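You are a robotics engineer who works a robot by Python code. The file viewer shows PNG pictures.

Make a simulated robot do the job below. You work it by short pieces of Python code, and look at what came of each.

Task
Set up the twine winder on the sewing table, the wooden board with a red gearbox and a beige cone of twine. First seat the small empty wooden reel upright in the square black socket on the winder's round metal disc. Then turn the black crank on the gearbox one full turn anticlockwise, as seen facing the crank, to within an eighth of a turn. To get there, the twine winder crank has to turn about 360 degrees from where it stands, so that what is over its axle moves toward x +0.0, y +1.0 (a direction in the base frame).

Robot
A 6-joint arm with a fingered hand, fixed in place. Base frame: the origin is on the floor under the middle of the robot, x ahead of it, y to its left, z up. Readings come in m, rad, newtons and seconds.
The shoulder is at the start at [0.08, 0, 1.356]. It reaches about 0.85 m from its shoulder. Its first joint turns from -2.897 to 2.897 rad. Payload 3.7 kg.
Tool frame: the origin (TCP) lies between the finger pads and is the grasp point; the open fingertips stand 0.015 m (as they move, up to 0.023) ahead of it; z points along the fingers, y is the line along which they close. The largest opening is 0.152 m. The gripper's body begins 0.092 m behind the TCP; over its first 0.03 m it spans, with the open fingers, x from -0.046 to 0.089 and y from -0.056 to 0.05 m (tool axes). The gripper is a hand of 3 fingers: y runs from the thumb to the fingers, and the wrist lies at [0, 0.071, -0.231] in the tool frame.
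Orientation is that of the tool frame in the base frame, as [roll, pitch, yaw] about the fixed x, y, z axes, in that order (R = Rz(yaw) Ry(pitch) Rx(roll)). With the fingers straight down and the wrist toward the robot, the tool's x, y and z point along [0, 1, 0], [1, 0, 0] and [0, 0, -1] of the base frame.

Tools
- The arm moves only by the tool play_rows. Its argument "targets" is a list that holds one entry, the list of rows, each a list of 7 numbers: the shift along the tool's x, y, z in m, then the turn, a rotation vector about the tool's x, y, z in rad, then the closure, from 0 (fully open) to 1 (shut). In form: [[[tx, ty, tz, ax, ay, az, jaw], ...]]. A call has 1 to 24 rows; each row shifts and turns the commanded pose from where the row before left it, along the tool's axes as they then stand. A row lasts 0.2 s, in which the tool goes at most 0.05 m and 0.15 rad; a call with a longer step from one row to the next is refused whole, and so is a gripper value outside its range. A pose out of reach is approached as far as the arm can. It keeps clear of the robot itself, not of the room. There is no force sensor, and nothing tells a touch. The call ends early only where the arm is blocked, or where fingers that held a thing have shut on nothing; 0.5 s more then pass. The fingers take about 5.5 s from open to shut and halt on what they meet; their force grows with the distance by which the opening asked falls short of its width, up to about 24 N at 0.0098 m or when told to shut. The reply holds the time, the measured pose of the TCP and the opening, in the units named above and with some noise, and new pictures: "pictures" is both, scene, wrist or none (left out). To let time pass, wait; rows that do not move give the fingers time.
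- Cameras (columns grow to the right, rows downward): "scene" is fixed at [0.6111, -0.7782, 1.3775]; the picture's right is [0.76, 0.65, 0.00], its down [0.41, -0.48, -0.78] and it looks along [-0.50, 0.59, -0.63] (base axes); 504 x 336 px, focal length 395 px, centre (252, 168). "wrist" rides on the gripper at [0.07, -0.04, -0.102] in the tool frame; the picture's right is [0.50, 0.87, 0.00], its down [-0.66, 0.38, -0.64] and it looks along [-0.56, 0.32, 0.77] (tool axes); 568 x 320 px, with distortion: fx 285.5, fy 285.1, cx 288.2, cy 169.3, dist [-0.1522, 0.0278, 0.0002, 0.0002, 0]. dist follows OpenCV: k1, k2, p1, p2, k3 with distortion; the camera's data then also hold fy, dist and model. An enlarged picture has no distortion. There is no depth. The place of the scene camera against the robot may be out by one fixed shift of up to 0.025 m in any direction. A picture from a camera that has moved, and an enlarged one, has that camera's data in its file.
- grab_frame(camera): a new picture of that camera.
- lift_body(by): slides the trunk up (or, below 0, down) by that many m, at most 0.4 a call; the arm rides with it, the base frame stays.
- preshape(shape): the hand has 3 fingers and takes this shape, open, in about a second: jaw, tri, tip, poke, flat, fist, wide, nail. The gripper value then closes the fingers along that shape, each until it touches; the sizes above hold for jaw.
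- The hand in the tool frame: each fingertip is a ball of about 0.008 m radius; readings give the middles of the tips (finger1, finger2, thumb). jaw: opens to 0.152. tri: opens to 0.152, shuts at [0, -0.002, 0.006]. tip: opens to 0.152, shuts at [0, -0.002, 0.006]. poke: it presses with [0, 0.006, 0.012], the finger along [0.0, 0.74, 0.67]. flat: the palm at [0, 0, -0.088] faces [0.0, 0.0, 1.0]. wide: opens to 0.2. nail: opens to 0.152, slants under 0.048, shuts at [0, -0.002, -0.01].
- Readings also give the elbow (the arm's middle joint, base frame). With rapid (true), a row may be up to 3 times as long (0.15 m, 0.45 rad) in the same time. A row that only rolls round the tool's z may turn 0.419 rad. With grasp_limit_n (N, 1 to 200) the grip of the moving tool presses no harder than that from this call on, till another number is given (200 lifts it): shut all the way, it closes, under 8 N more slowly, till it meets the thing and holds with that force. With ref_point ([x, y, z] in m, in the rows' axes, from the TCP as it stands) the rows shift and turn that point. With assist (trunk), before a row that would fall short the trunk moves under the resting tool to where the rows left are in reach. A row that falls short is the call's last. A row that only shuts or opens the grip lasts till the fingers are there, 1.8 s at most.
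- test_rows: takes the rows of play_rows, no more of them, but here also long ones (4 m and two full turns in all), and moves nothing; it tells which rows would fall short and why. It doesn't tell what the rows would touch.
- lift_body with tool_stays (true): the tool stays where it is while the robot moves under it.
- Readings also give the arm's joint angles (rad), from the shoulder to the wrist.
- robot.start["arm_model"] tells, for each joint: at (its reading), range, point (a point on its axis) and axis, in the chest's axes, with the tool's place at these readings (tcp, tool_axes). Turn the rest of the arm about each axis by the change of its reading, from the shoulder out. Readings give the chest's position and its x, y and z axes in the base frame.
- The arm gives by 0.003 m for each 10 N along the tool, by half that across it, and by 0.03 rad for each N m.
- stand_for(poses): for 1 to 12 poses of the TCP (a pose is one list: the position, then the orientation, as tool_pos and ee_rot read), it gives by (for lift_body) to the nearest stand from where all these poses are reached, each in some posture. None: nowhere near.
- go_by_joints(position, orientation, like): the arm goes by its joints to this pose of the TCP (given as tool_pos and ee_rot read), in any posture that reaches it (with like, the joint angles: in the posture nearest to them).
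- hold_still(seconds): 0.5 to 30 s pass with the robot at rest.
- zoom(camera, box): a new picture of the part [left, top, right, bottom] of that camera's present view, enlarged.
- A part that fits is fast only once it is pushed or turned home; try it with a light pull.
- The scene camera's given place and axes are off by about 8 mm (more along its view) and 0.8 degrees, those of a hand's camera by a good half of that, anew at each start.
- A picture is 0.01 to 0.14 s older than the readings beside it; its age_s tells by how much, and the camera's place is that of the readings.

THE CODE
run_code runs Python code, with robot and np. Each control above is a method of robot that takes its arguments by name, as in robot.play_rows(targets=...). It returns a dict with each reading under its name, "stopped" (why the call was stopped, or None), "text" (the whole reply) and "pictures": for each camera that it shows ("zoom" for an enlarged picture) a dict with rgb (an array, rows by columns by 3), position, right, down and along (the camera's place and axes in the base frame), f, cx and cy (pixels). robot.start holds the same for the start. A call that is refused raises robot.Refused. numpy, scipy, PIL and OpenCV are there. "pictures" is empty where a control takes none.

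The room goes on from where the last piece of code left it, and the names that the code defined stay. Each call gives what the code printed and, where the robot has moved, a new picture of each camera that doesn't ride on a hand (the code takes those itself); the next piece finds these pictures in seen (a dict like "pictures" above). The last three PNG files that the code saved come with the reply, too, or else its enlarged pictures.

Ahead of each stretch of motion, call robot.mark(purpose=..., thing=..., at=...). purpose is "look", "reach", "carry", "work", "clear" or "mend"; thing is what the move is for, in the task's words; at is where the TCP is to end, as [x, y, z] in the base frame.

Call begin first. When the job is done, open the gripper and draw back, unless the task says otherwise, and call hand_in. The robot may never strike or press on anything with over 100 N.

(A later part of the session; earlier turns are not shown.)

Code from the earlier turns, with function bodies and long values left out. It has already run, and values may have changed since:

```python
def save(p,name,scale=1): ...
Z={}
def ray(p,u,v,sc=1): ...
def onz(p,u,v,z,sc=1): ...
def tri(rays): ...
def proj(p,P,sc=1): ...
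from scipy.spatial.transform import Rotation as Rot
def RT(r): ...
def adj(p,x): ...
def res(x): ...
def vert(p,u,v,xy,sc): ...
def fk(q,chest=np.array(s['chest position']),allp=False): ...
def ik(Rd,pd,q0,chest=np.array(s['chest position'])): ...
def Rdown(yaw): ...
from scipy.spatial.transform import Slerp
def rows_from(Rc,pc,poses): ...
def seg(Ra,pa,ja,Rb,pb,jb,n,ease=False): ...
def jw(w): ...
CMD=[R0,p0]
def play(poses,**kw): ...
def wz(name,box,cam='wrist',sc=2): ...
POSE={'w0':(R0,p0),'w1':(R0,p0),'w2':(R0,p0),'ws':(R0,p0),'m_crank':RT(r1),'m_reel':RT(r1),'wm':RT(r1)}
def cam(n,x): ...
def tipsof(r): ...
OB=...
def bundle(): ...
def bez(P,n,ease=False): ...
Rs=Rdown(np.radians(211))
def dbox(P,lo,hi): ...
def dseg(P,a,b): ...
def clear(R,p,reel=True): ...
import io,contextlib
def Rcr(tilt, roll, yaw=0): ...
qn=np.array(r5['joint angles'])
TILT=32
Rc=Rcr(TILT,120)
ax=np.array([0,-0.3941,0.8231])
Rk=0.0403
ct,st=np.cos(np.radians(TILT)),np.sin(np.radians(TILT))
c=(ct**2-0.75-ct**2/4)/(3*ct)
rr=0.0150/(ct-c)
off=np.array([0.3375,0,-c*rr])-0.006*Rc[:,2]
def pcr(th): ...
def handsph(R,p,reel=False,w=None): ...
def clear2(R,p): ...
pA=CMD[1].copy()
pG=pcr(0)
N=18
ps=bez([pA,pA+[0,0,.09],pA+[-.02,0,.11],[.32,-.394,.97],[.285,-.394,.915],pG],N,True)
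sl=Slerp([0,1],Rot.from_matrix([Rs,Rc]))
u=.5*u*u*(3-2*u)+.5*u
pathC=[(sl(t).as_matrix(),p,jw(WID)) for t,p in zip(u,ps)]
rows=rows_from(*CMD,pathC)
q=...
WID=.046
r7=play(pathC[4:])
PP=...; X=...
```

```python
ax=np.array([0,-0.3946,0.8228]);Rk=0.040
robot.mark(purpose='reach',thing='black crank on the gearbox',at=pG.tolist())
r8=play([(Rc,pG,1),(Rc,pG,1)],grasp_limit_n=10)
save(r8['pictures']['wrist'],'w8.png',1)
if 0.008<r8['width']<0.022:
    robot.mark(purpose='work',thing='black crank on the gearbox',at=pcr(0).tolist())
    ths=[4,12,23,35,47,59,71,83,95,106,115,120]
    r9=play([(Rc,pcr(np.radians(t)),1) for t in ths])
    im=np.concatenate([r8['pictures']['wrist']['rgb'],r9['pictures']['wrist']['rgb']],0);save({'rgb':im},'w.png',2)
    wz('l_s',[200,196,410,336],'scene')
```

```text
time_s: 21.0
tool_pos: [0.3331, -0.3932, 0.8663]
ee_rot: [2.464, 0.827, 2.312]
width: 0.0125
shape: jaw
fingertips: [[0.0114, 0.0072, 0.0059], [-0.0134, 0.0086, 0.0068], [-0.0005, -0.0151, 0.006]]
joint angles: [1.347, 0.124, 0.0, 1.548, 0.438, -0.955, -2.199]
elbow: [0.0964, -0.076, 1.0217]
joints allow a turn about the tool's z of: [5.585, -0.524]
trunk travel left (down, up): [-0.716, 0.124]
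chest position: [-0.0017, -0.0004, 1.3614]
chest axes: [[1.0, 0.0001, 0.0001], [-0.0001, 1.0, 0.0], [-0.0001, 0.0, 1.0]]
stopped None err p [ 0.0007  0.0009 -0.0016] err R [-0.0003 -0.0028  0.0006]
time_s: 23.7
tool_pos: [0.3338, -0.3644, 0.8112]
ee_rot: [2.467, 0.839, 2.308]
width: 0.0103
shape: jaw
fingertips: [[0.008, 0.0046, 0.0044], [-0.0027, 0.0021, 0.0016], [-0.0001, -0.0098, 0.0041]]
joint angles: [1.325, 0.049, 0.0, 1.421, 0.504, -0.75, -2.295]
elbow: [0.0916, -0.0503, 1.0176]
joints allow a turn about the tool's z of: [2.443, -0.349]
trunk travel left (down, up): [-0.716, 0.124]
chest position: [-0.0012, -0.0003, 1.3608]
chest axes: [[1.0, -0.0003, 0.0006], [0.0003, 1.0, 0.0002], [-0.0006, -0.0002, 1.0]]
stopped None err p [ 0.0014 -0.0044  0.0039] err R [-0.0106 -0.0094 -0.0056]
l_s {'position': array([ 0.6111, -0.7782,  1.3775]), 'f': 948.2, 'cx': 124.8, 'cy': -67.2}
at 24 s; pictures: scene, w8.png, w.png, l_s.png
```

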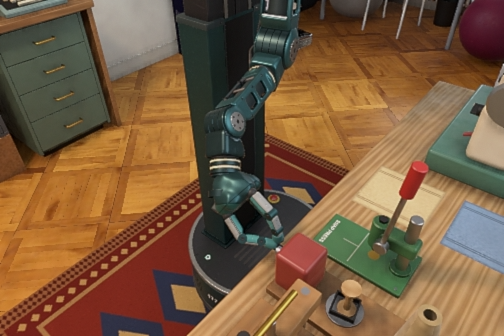

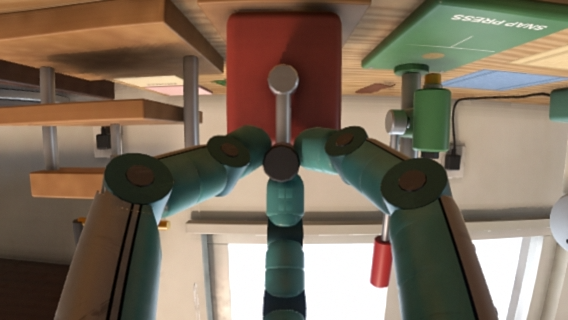

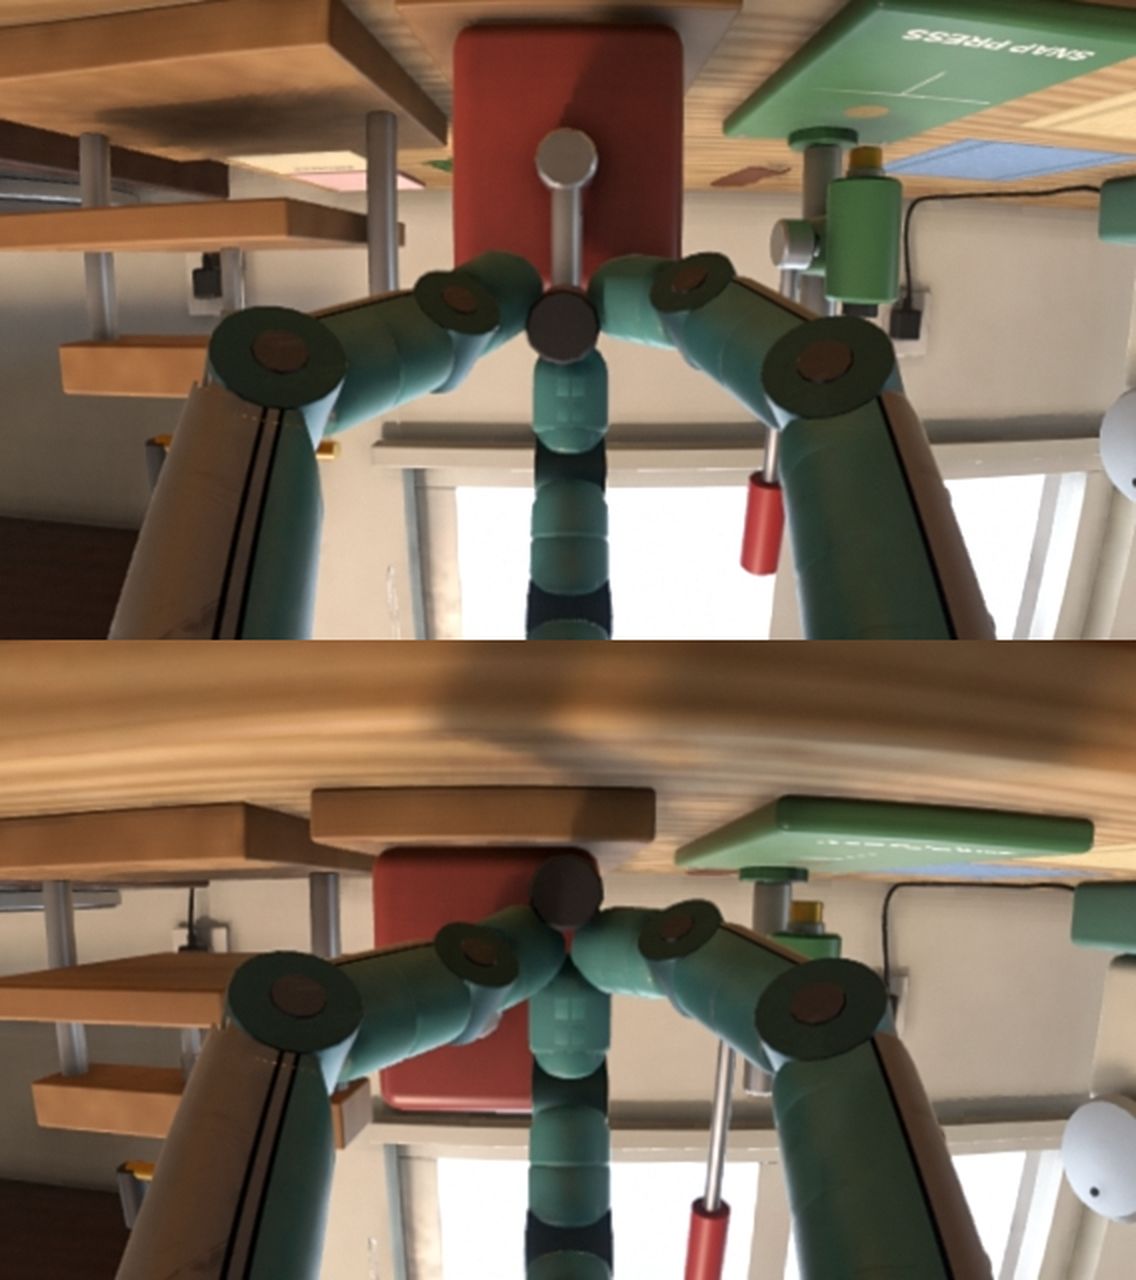

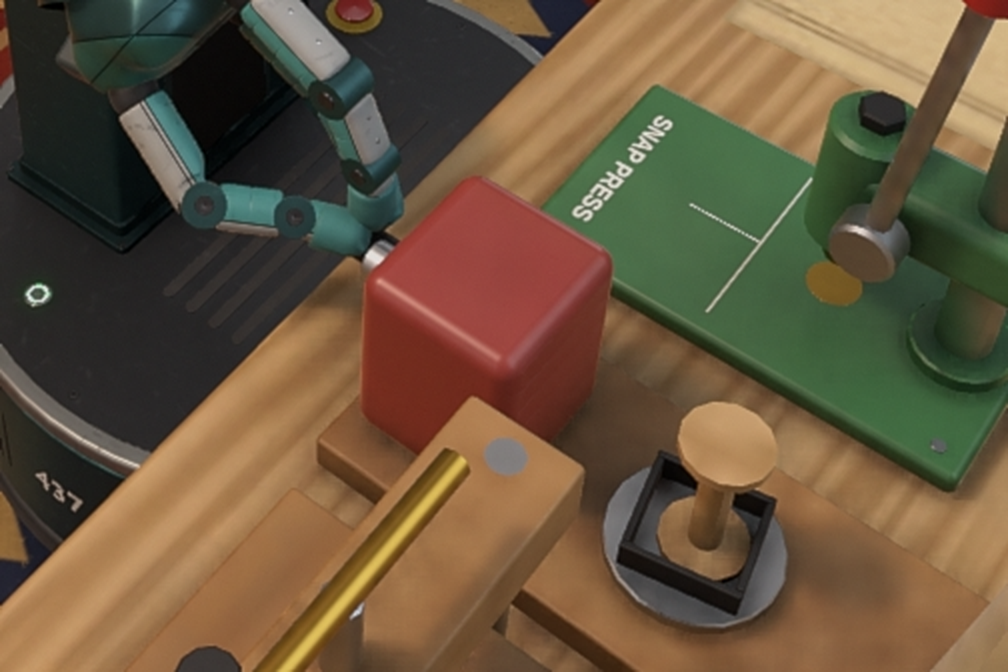

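```python
g=robot.grab_frame(camera='wrist');print(g['text']);print(g['pictures']['wrist']['position'],r9['pictures']['wrist']['position'])
wz('l_w',[170,70,400,220]);POSE['l_w']=RT(r9)
wz('l_c',[240,215,336,279],'scene');wz('l_s2',[170,224,338,336],'scene');
```

```text
taken
[ 0.2025 -0.3611  0.7961] [ 0.2025 -0.3611  0.7961]
l_w {'position': array([ 0.2025, -0.3611,  0.7961]), 'f': 581.2, 'cx': 291.2, 'cy': 212.2}
l_c {'position': array([ 0.6111, -0.7782,  1.3775]), 'f': 2074.1, 'cx': 63.0, 'cy': -246.8}
l_s2 {'position': array([ 0.6111, -0.7782,  1.3775]), 'f': 1185.2, 'cx': 246.0, 'cy': -168.0}
at 24 s; pictures: l_w.png, l_c.png, l_s2.png
```

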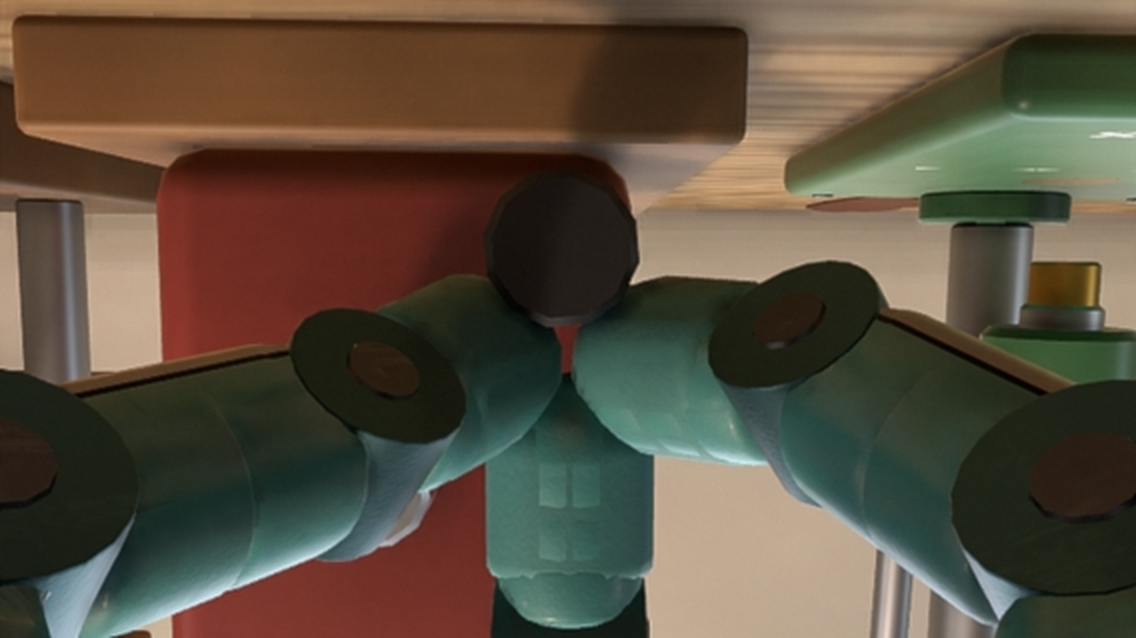

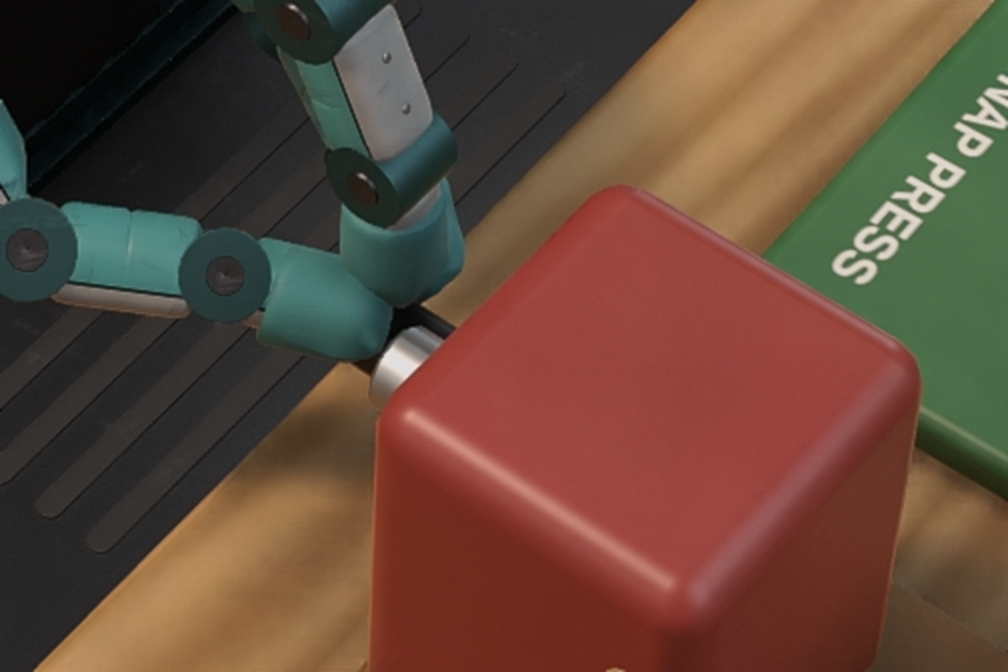

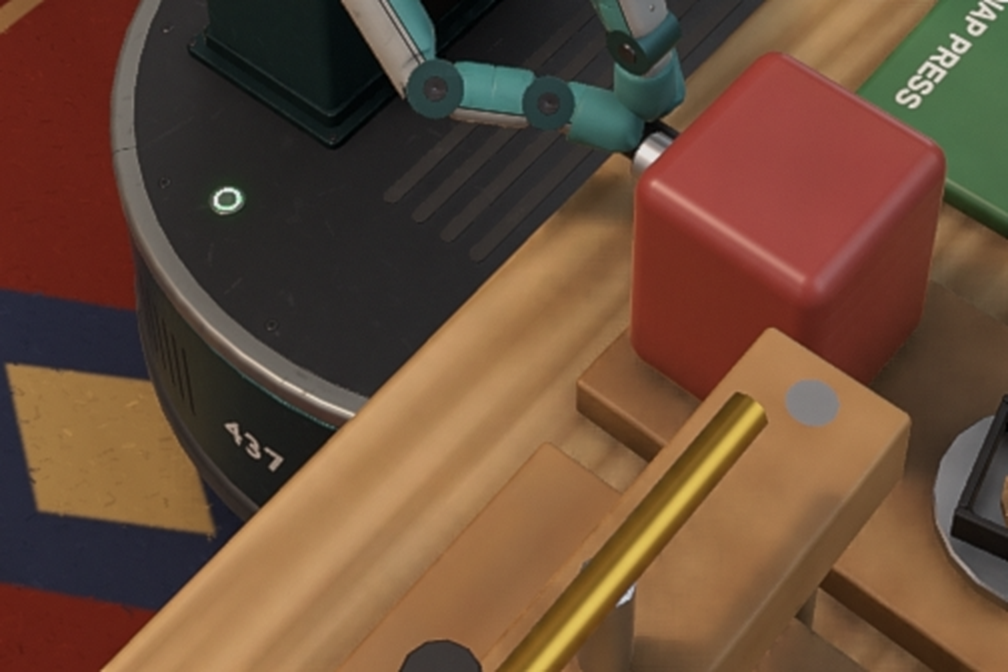

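```python
def onx(p,u,v,x,sc=2):
    o,d=ray(p,u,v,sc);return o+d*(x-o[0])/d[0]
C=cam('l_s2',X)
for a,b,z in[((571,397),(578,384),.776),((633,195),(641,183),.853),((767,58),(778,50),.853),((940,160),(947,153),.853),((806,302),(811,291),.853)]:
    print(onz(C,*a,z,2),onz(C,*b,z,2)-onz(C,*a,z,2))
C=cam('l_s',X);print('disc',onz(C,695,541,.788,2)-onz(C,692,547,.788,2))
C=cam('l_w',X)
h=onx(C,562,248,.327);print('handle',h)
print('board',onx(C,13,17,.3724),onx(C,747,29,.3724),onx(C,16,130,.3724),onx(C,746,140,.3724))
print('dia',onx(C,638,255,.328)-onx(C,485,241,.328))
print(tipsof(r9),tipsof(r8))
print(fk(np.array(r9['joint angles']))[1]-r9['tool_pos'],fk(np.array(r8['joint angles']))[1]-r8['tool_pos'])
print(r9['pictures']['wrist']['age_s'])
```

```text
[ 0.3728 -0.4437  0.776 ] [-0.0011  0.0048  0.    ]
[ 0.3774 -0.4224  0.853 ] [-0.0008  0.0047  0.    ]
[ 0.3776 -0.3577  0.853 ] [0.0007 0.0046 0.    ]
[ 0.437 -0.358  0.853] [0.0002 0.0034 0.    ]
[ 0.4346 -0.4214  0.853 ] [-0.0009  0.0038  0.    ]
disc [-0.0003  0.0027  0.    ]
handle [ 0.327  -0.3629  0.7909]
board [ 0.3724 -0.4397  0.7603] [ 0.3724 -0.3393  0.7607] [ 0.3724 -0.4401  0.7754] [ 0.3724 -0.3389  0.7755]
dia [0.     0.0157 0.0012]
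[array([ 0.3352, -0.3565,  0.8049]), array([ 0.3369, -0.3639,  0.8133]), array([ 0.3347, -0.373 ,  0.805 ])] [array([ 0.3348, -0.3813,  0.8579]), array([ 0.3473, -0.3924,  0.8762]), array([ 0.3345, -0.4065,  0.8571])]
[-0.0025  0.0006 -0.0049] [-0.0017 -0.0007 -0.0041]
0.029
at 24 s; pictures: none, as the robot has not moved
```

```python
WID=0.06
Rp=Rcr(21,120)
ax=np.array([0,-0.3892,0.8228])
thumb=np.array([0,-(WID/2+.0085),.006])
def ppush(th,rad=0.0376,x=0.338): 
    th=np.radians(th);return ax+np.array([x,rad*np.sin(th),rad*np.cos(th)])-Rp@thumb
pS=ppush(100)
print(CMD[1],pS)
N=10
ps=bez([CMD[1],CMD[1]+[0,0,.035],pS+[0,-.01,.02],pS],N,'out')
pathT=[(R,p,jw(WID)) for (R,_,_),p in zip(seg(Rc,pS,0,Rp,pS,0,N,True),ps)]
def clear3(R,p,thc,w):
    P,r=handsph(R,p,w=w);t=np.radians(thc);h=ax+.04*np.array([0,np.sin(t),np.cos(t)])
    dh=np.hypot(np.maximum(0,np.linalg.norm(P[:,1:]-h[1:],axis=1)-.0075),np.maximum(0,.3265-P[:,0]))-r
    d=dict(handle=dh.min(),hub=(np.hypot(np.maximum(0,np.linalg.norm(P[:,1:]-ax[1:],axis=1)-.008),np.maximum(0,.3585-P[:,0]))-r).min(),
      arm=(dseg(P,ax+[.365,0,0],h+[.365,0,0])-r-.004).min(),gear=(dbox(P,[.375,-.423,.77],[.438,-.354,.854])-r).min(),table=(dbox(P,[.319,-.7,.73],[1,.3,.7622])-r).min())
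    return {k:round(float(v),3) for k,v in d.items()}
q=np.array(r9['joint angles'])
for i,(R,p,j) in enumerate(pathT):
    w=min(WID,.004+.0056*(i+1));q,e=ik(R,p-[0,0,.005],q);print(p,clear3(R,p,140,w),clear3(R,p,140,min(WID,2*w))['handle'],q,round(e,3))
for th in range(100,345,20):
    q,e=ik(Rp,ppush(th)-[0,0,.005],q);print(th,clear3(Rp,ppush(th),max(140,th+23),WID),q,round(e,3))
print(robot.test_rows(targets=[rows_from(*CMD,pathT+[(Rp,ppush(t),jw(WID)) for t in range(120,345,20)])])['text'])
```

```text
[ 0.3324 -0.36    0.8073] [ 0.3393 -0.3188  0.8364]
[ 0.3326 -0.3591  0.817 ] {'handle': 0.001, 'hub': 0.017, 'arm': 0.018, 'gear': 0.022, 'table': 0.036} 0.001 [ 1.319   0.0402  0.      1.459   0.4832 -0.7869 -2.2669] 0.0
[ 0.3332 -0.3565  0.8261] {'handle': 0.009, 'hub': 0.018, 'arm': 0.019, 'gear': 0.02, 'table': 0.044} 0.008 [ 1.322   0.0274  0.      1.4992  0.4896 -0.8098 -2.256 ] 0.0
[ 0.3341 -0.3521  0.8341] {'handle': 0.015, 'hub': 0.018, 'arm': 0.021, 'gear': 0.018, 'table': 0.05} 0.013 [ 1.3256  0.011   0.      1.534   0.508  -0.8233 -2.2527] 0.0
[ 0.3353 -0.3463  0.8403] {'handle': 0.019, 'hub': 0.02, 'arm': 0.024, 'gear': 0.017, 'table': 0.055} 0.016 [ 1.3292 -0.0084  0.      1.5612  0.5359 -0.8268 -2.2565] 0.0
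[ 0.3365 -0.3395  0.8442] {'handle': 0.021, 'hub': 0.022, 'arm': 0.026, 'gear': 0.019, 'table': 0.057} 0.017 [ 1.3325 -0.0289  0.      1.5785  0.5713 -0.8203 -2.2681] 0.0
[ 0.3377 -0.3327  0.8456] {'handle': 0.02, 'hub': 0.025, 'arm': 0.028, 'gear': 0.023, 'table': 0.056} 0.017 [ 1.3357 -0.0482  0.      1.5835  0.613  -0.8051 -2.2887] 0.0
[ 0.3386 -0.3269  0.8444] {'handle': 0.017, 'hub': 0.026, 'arm': 0.029, 'gear': 0.028, 'table': 0.053} 0.015 [ 1.3393 -0.0633  0.      1.5752  0.6591 -0.7843 -2.3186] 0.0
[ 0.3391 -0.3227  0.8417] {'handle': 0.013, 'hub': 0.027, 'arm': 0.027, 'gear': 0.028, 'table': 0.049} 0.011 [ 1.3435 -0.0723  0.      1.5577  0.7045 -0.7634 -2.3534] 0.0
[ 0.3393 -0.3202  0.8387] {'handle': 0.008, 'hub': 0.027, 'arm': 0.025, 'gear': 0.028, 'table': 0.045} 0.007 [ 1.347  -0.0765  0.      1.5391  0.7405 -0.7472 -2.3837] 0.0
[ 0.3393 -0.3188  0.8364] {'handle': 0.005, 'hub': 0.027, 'arm': 0.023, 'gear': 0.028, 'table': 0.041} 0.005 [ 1.3481 -0.0782  0.      1.5276  0.7576 -0.7377 -2.4001] 0.0
100 {'handle': 0.005, 'hub': 0.027, 'arm': 0.023, 'gear': 0.028, 'table': 0.041} [ 1.3481 -0.0782  0.      1.5276  0.7576 -0.7377 -2.4001] 0.0
120 {'handle': -0.005, 'hub': 0.027, 'arm': 0.018, 'gear': 0.026, 'table': 0.029} [ 1.3517 -0.055   0.      1.4549  0.7995 -0.705  -2.4566] 0.0
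140 {'handle': -0.007, 'hub': 0.027, 'arm': 0.018, 'gear': 0.019, 'table': 0.019} [ 1.3583 -0.0204  0.      1.3773  0.8416 -0.6804 -2.5129] 0.0
160 {'handle': -0.008, 'hub': 0.027, 'arm': 0.018, 'gear': 0.011, 'table': 0.012} [ 1.3666  0.0209  0.      1.3036  0.877  -0.6654 -2.5606] 0.0
180 {'handle': -0.008, 'hub': 0.02, 'arm': 0.018, 'gear': 0.007, 'table': 0.01} [ 1.3753  0.0632  0.      1.2434  0.8994 -0.6606 -2.5918] 0.0
200 {'handle': -0.007, 'hub': 0.01, 'arm': 0.015, 'gear': 0.007, 'table': 0.012} [ 1.3833  0.1008  0.      1.2054  0.9038 -0.6664 -2.6   ] 0.0
220 {'handle': -0.005, 'hub': 0.009, 'arm': 0.014, 'gear': 0.007, 'table': 0.019} [ 1.3898  0.1285  0.      1.1961  0.8891 -0.6828 -2.5834] 0.0
240 {'handle': -0.003, 'hub': 0.018, 'arm': 0.018, 'gear': 0.008, 'table': 0.029} [ 1.3944  0.1433  0.      1.2169  0.8588 -0.7091 -2.5452] 0.0
260 {'handle': -0.001, 'hub': 0.021, 'arm': 0.018, 'gear': 0.014, 'table': 0.041} [ 1.3967  0.1444  0.      1.2644  0.8194 -0.7433 -2.493 ] 0.0
280 {'handle': -0.001, 'hub': 0.021, 'arm': 0.017, 'gear': 0.024, 'table': 0.054} [ 1.3967  0.1329  0.      1.3309  0.7781 -0.7817 -2.436 ] 0.0
300 {'handle': -0.001, 'hub': 0.027, 'arm': 0.017, 'gear': 0.028, 'table': 0.066} [ 1.3944  0.1107  0.      1.4072  0.7405 -0.8193 -2.3817] 0.0
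320 {'handle': -0.001, 'hub': 0.027, 'arm': 0.017, 'gear': 0.028, 'table': 0.076} [ 1.3898  0.0803  0.      1.484   0.7098 -0.851  -2.3357] 0.0
340 {'handle': -0.001, 'hub': 0.027, 'arm': 0.017, 'gear': 0.028, 'table': 0.083} [ 1.3833  0.0443  0.      1.5526  0.6874 -0.8718 -2.3015] 0.0
every row is in reach
fingertips at the last pose, as now bent (base frame): [[0.342, -0.36, 0.871], [0.342, -0.368, 0.88], [0.342, -0.377, 0.871]]
at 24 s; pictures: scene
```

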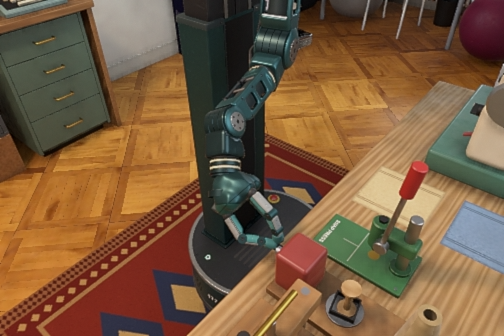

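```python
robot.mark(purpose='mend',thing='black crank on the gearbox',at=pS.tolist())
r10=play(pathT)
def look(r,tag):
    Z[tag]=r['pictures']['wrist'];POSE[tag]=RT(r);save(Z[tag],'w.png',2)
    wz(tag+'_s',[200,196,410,336],'scene');print('tips',tipsof(r))
look(r10,'n')
```

```text
time_s: 26.1
tool_pos: [0.3404, -0.3188, 0.8354]
ee_rot: [2.23, 0.943, 2.13]
width: 0.0591
shape: jaw
fingertips: [[0.0329, 0.0189, 0.0057], [-0.0327, 0.018, 0.0067], [0.0002, -0.0389, 0.0062]]
joint angles: [1.353, -0.08, 0.0, 1.527, 0.763, -0.738, -2.41]
elbow: [0.0839, -0.0074, 1.0122]
joints allow a turn about the tool's z of: [3.142, -0.175]
trunk travel left (down, up): [-0.716, 0.124]
chest position: [-0.0007, -0.0003, 1.3608]
chest axes: [[1.0, 0.0, 0.0], [0.0, 1.0, 0.0], [0.0, 0.0, 1.0]]
stopped None err p [ 0.0011  0.     -0.001 ] err R [-0.0026  0.0015  0.0001]
n_s {'position': array([ 0.6111, -0.7782,  1.3775]), 'f': 948.2, 'cx': 124.8, 'cy': -67.2}
tips [array([ 0.3389, -0.286 ,  0.8155]), array([ 0.3601, -0.3195,  0.8678]), array([ 0.3391, -0.3524,  0.8149])]
at 26 s; pictures: scene, w.png, n_s.png
```

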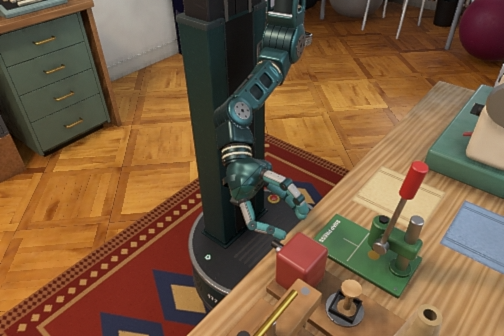

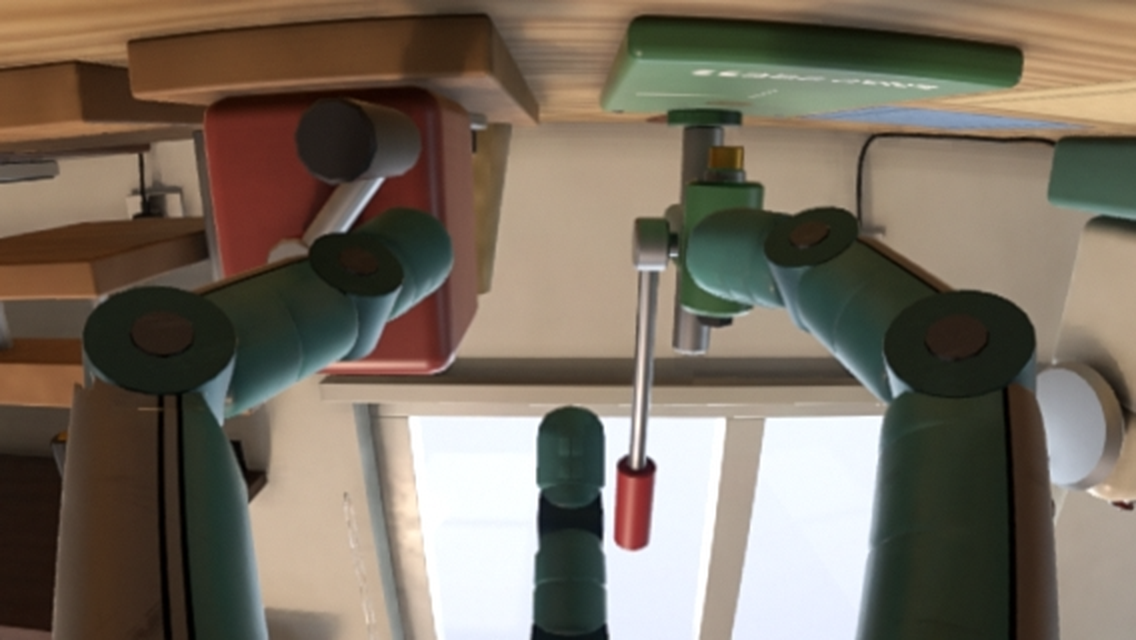

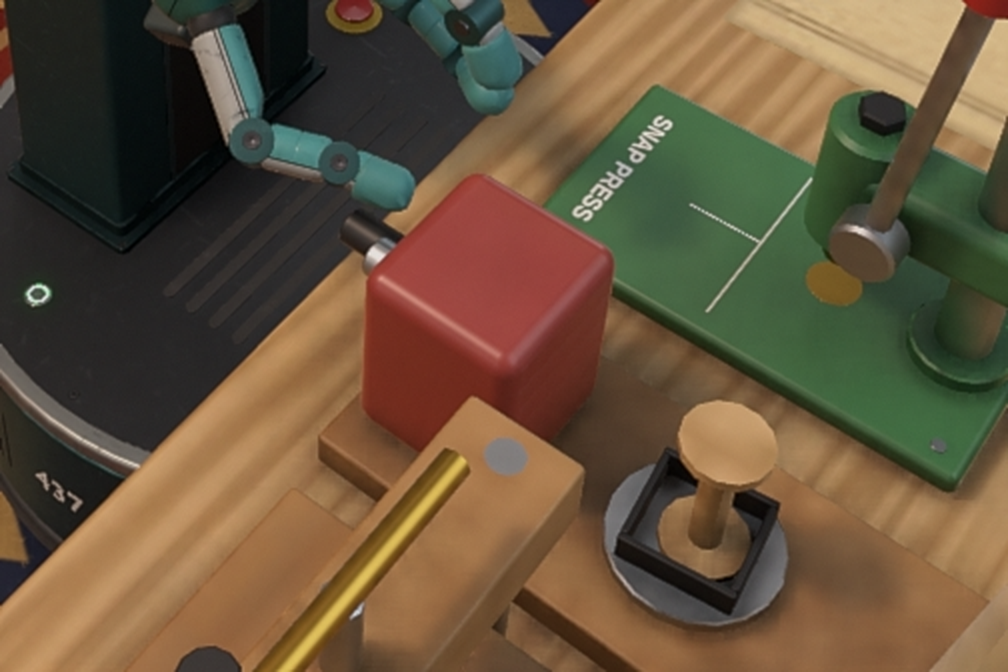

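```python
C=cam('n',X);print('handle',onx(C,336,140,.327),'board',onx(C,128,42,.3724),onx(C,487,15,.3724))
C=cam('n_s',X);print('shift',onz(C,319,436,.776,2)-onz(C,313,451,.776,2))
ax=np.array([0,-0.3885,0.8228])
robot.mark(purpose='work',thing='black crank on the gearbox',at=ppush(338).tolist())
r11=play([(Rp,ppush(t,x=.337),jw(WID)) for t in(106,115,125,135,145,155,165,175,185,192)])
look(r11,'o')
```

```text
handle [ 0.327  -0.3598  0.792 ] board [ 0.3724 -0.4383  0.7609] [ 0.3724 -0.3384  0.7614]
shift [-0.0022  0.0064  0.    ]
time_s: 28.6
tool_pos: [0.3367, -0.3611, 0.805]
ee_rot: [2.232, 0.942, 2.131]
width: 0.059
shape: jaw
fingertips: [[0.0329, 0.0189, 0.0057], [-0.0327, 0.018, 0.0067], [0.0005, -0.0383, 0.0074]]
joint angles: [1.388, 0.08, 0.0, 1.223, 0.908, -0.667, -2.608]
elbow: [0.0919, -0.0612, 1.0174]
joints allow a turn about the tool's z of: [1.92, -0.175]
trunk travel left (down, up): [-0.716, 0.124]
chest position: [-0.0008, -0.0002, 1.3608]
chest axes: [[1.0, 0.0, 0.0001], [0.0, 1.0, -0.0001], [-0.0001, 0.0001, 1.0]]
stopped None err p [-0.0016  0.0019 -0.0011] err R [-0.0023  0.003  -0.0005]
o_s {'position': array([ 0.6111, -0.7782,  1.3775]), 'f': 948.2, 'cx': 124.8, 'cy': -67.2}
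tips [array([ 0.3352, -0.3283,  0.7851]), array([ 0.3564, -0.3618,  0.8374]), array([ 0.3365, -0.3941,  0.7841])]
at 29 s; pictures: scene, w.png, o_s.png
```

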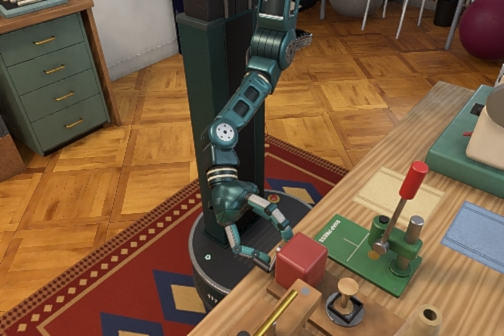

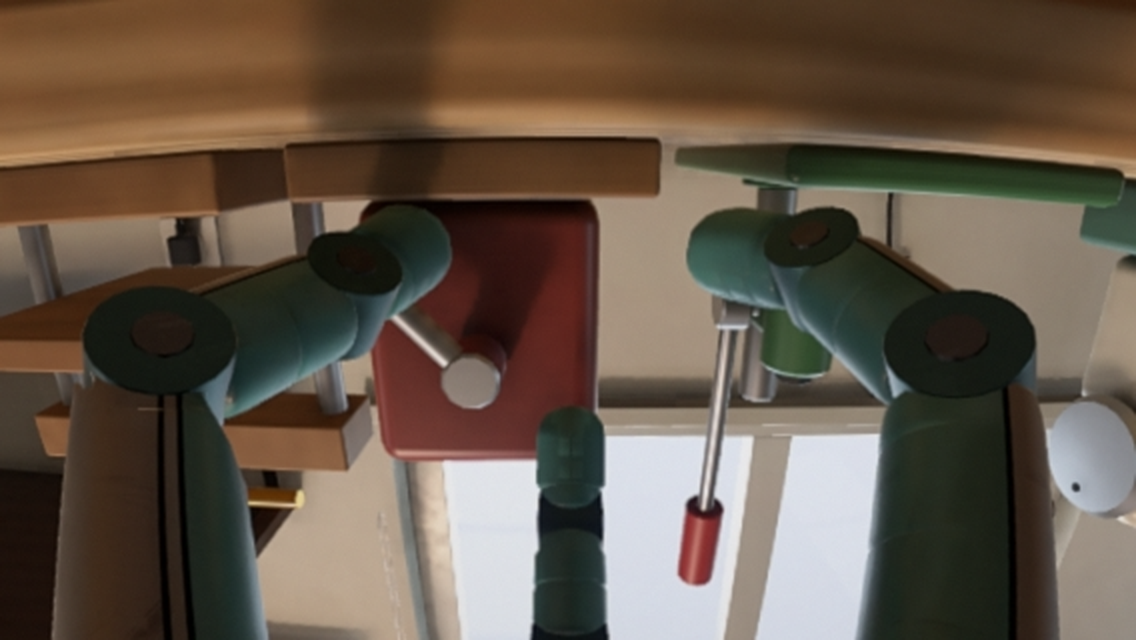

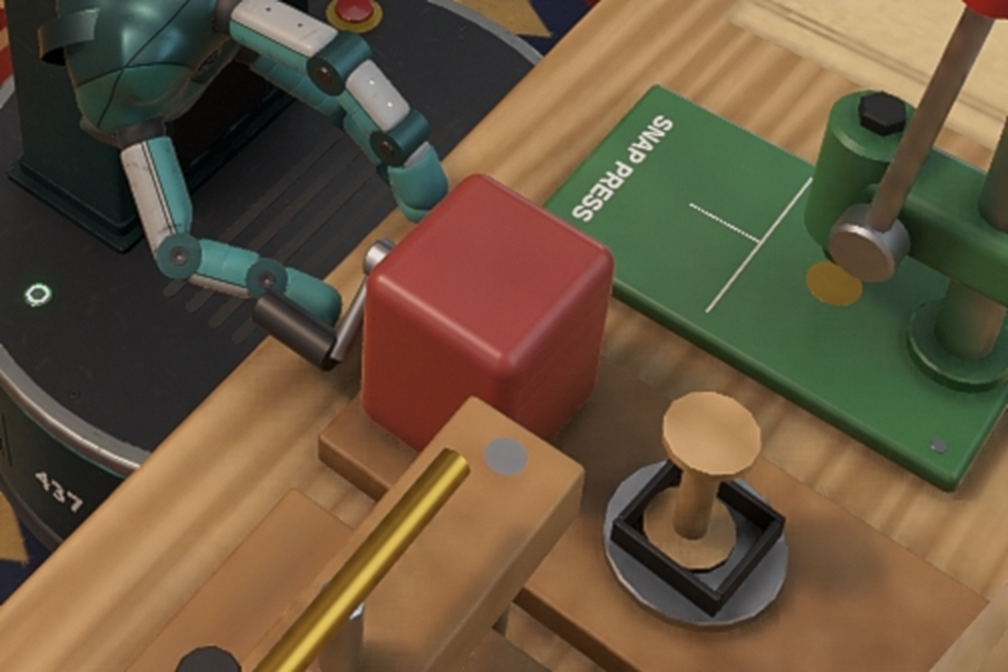

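```python
print('hub',onx(cam('o',X),470,382,.3585))
robot.mark(purpose='work',thing='black crank on the gearbox',at=ppush(339).tolist())
r12=play([(Rp,ppush(t,x=.337+.002*np.clip((t-240)/40,0,1)),jw(WID)) for t in(198,207,217,227,237,247,257,267,277,287,297,307,317,326,334,339)])
look(r12,'p')
```

```text
hub [ 0.3585 -0.3872  0.8228]
time_s: 32.2
tool_pos: [0.3401, -0.3698, 0.8753]
ee_rot: [2.234, 0.943, 2.134]
width: 0.0596
shape: jaw
fingertips: [[0.0329, 0.0189, 0.0057], [-0.0327, 0.018, 0.0067], [-0.0002, -0.0382, 0.0066]]
joint angles: [1.386, 0.044, 0.0, 1.548, 0.691, -0.867, -2.311]
elbow: [0.0901, -0.0509, 1.0151]
joints allow a turn about the tool's z of: [2.967, -0.349]
trunk travel left (down, up): [-0.716, 0.124]
chest position: [-0.0006, -0.0006, 1.3608]
chest axes: [[1.0, 0.0, -0.0001], [0.0, 1.0, 0.0002], [0.0001, -0.0002, 1.0]]
stopped None err p [-0.0002 -0.0012 -0.0027] err R [-0.0038  0.0035  0.0009]
p_s {'position': array([ 0.6111, -0.7782,  1.3775]), 'f': 948.2, 'cx': 124.8, 'cy': -67.2}
tips [array([ 0.3385, -0.3371,  0.8554]), array([ 0.3598, -0.3704,  0.9077]), array([ 0.3394, -0.4031,  0.8554])]
at 32 s; pictures: scene, w.png, p_s.png
```

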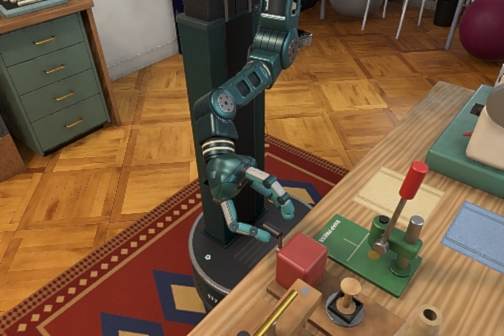

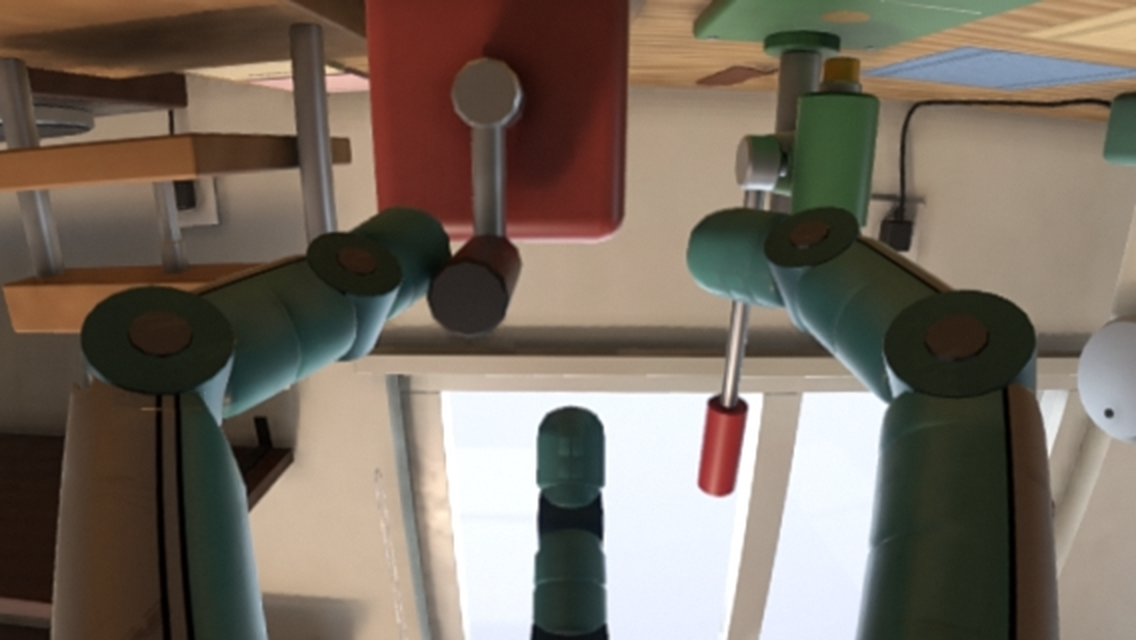

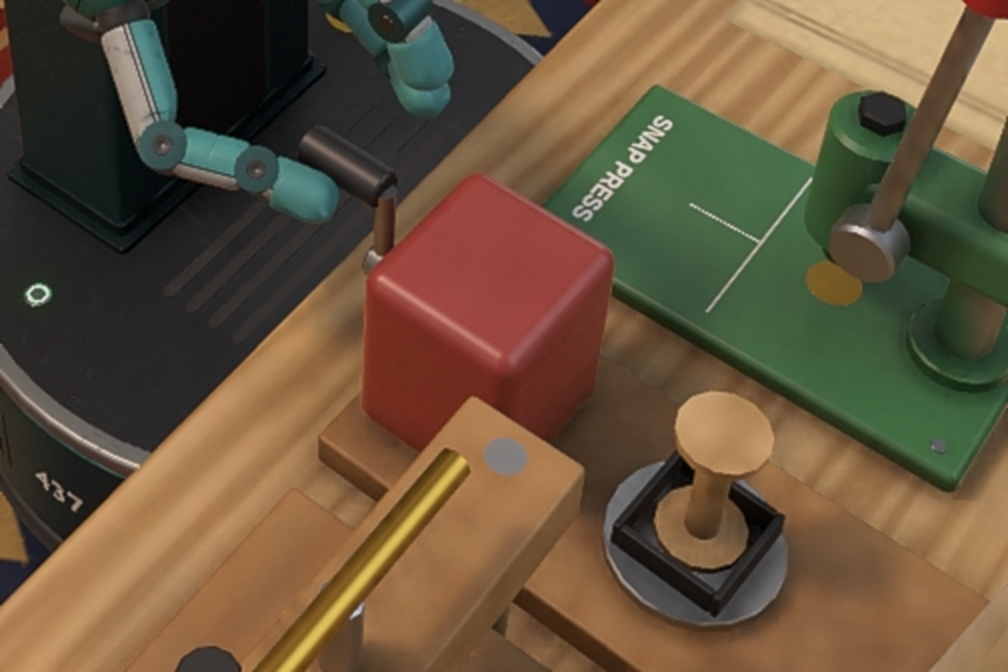

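```python
C=cam('p',X);h=onx(C,468,296,.327);a=onx(C,485,92,.3585);print(h,a,'angle',360+np.degrees(np.arctan2(h[1]-a[1]-.0007,h[2]-a[2])))
pE=np.array([.23,-.385,.93])
ps=bez([CMD[1],CMD[1]+[-.012,-.010,0],CMD[1]+[-.06,-.012,.012],pE],10,True)
path=[(Rp,p,0) for p in ps]
t=robot.test_rows(targets=[rows_from(*CMD,path)])['text'];print(t)
if 'every row is in reach' in t:
    robot.mark(purpose='clear',thing='black crank on the gearbox',at=pE.tolist())
    r13=play(path);look(r13,'q')
    wz('q_sock',[302,272,398,336],'scene')
```

```text
[ 0.327  -0.388   0.8614] [ 0.3585 -0.3884  0.8216] angle 359.69362019405315
every row is in reach
fingertips at the last pose, as now bent (base frame): [[0.229, -0.352, 0.909], [0.249, -0.385, 0.962], [0.229, -0.418, 0.909]]
time_s: 34.6
tool_pos: [0.2297, -0.3833, 0.9298]
ee_rot: [2.23, 0.943, 2.13]
width: 0.1508
shape: jaw
fingertips: [[0.0735, 0.0419, 0.0057], [-0.0733, 0.0423, 0.0062], [-0.0005, -0.0835, 0.006]]
joint angles: [1.731, 0.082, 0.0, 1.705, 0.803, -1.244, -2.449]
elbow: [0.0701, -0.0607, 1.0215]
joints allow a turn about the tool's z of: [1.222, -0.349]
trunk travel left (down, up): [-0.716, 0.124]
chest position: [-0.0008, -0.0005, 1.3608]
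chest axes: [[1.0, 0.0, 0.0001], [0.0, 1.0, 0.0001], [-0.0001, -0.0001, 1.0]]
stopped None err p [-0.0003  0.0017 -0.0002] err R [-0.0026  0.0015  0.0001]
q_s {'position': array([ 0.6111, -0.7782,  1.3775]), 'f': 948.2, 'cx': 124.8, 'cy': -67.2}
tips [array([ 0.2196, -0.3104,  0.8877]), array([ 0.2659, -0.3831,  1.0065]), array([ 0.2204, -0.456 ,  0.8893])]
q_sock {'position': array([ 0.6111, -0.7782,  1.3775]), 'f': 2074.1, 'cx': -262.5, 'cy': -546.0}
at 35 s; pictures: scene, w.png, q_s.png, q_sock.png
```

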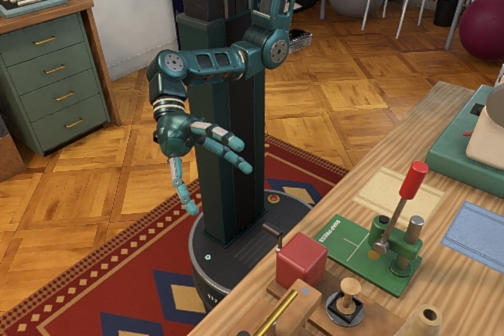

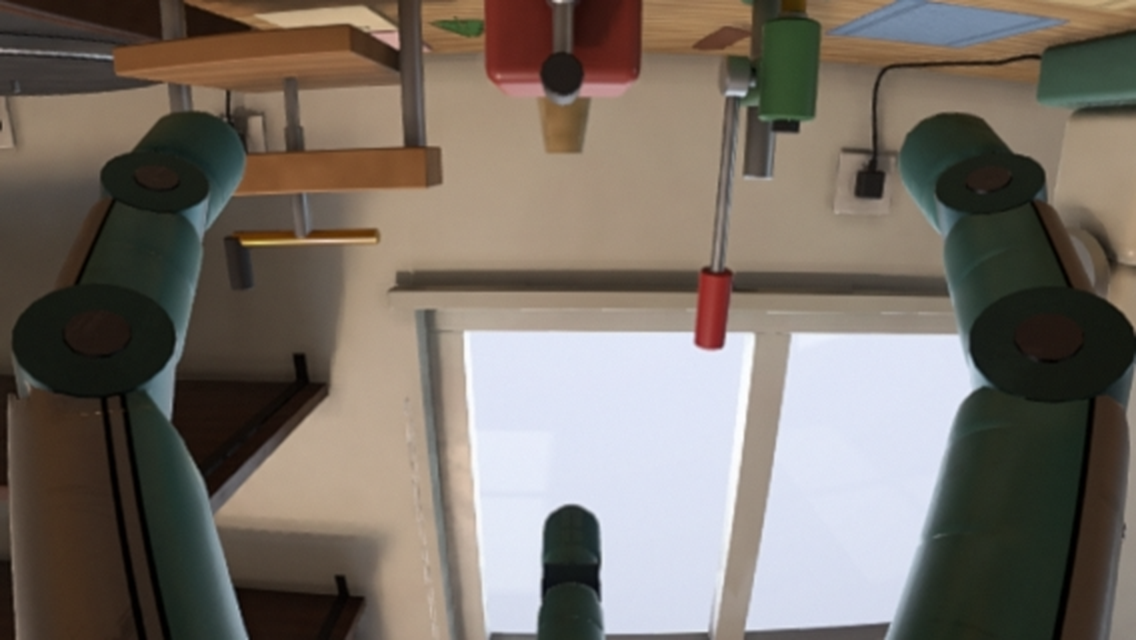

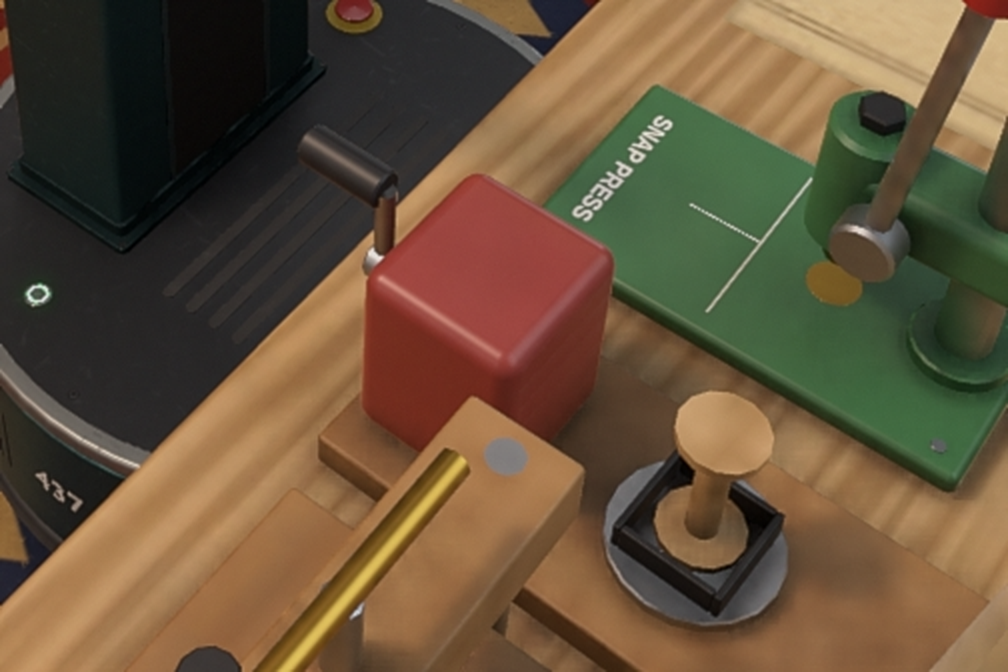

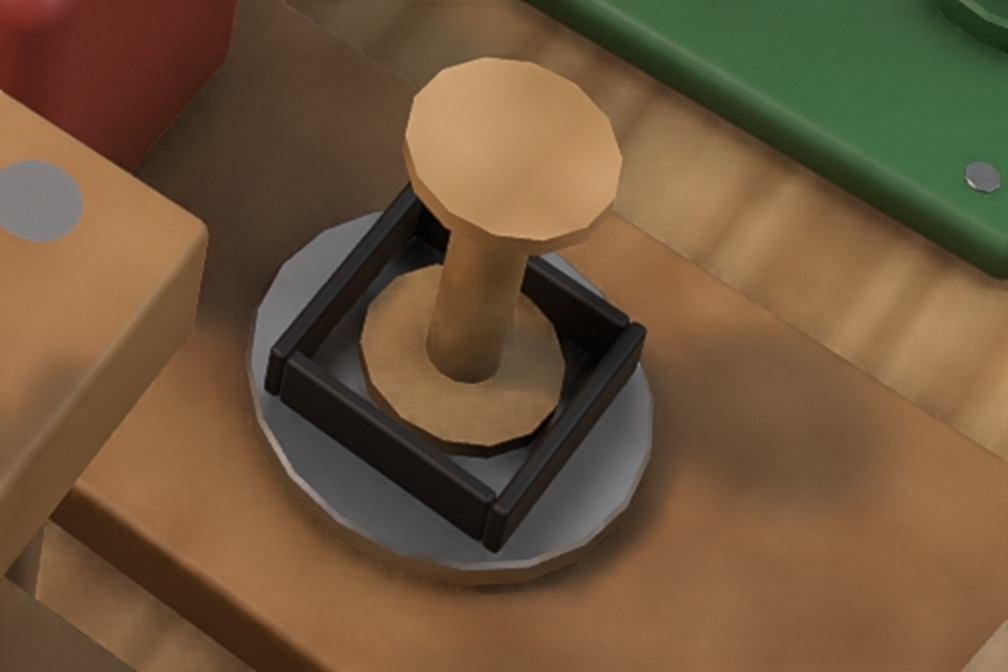

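Request:
hand_in()

```text
Handed in.
```

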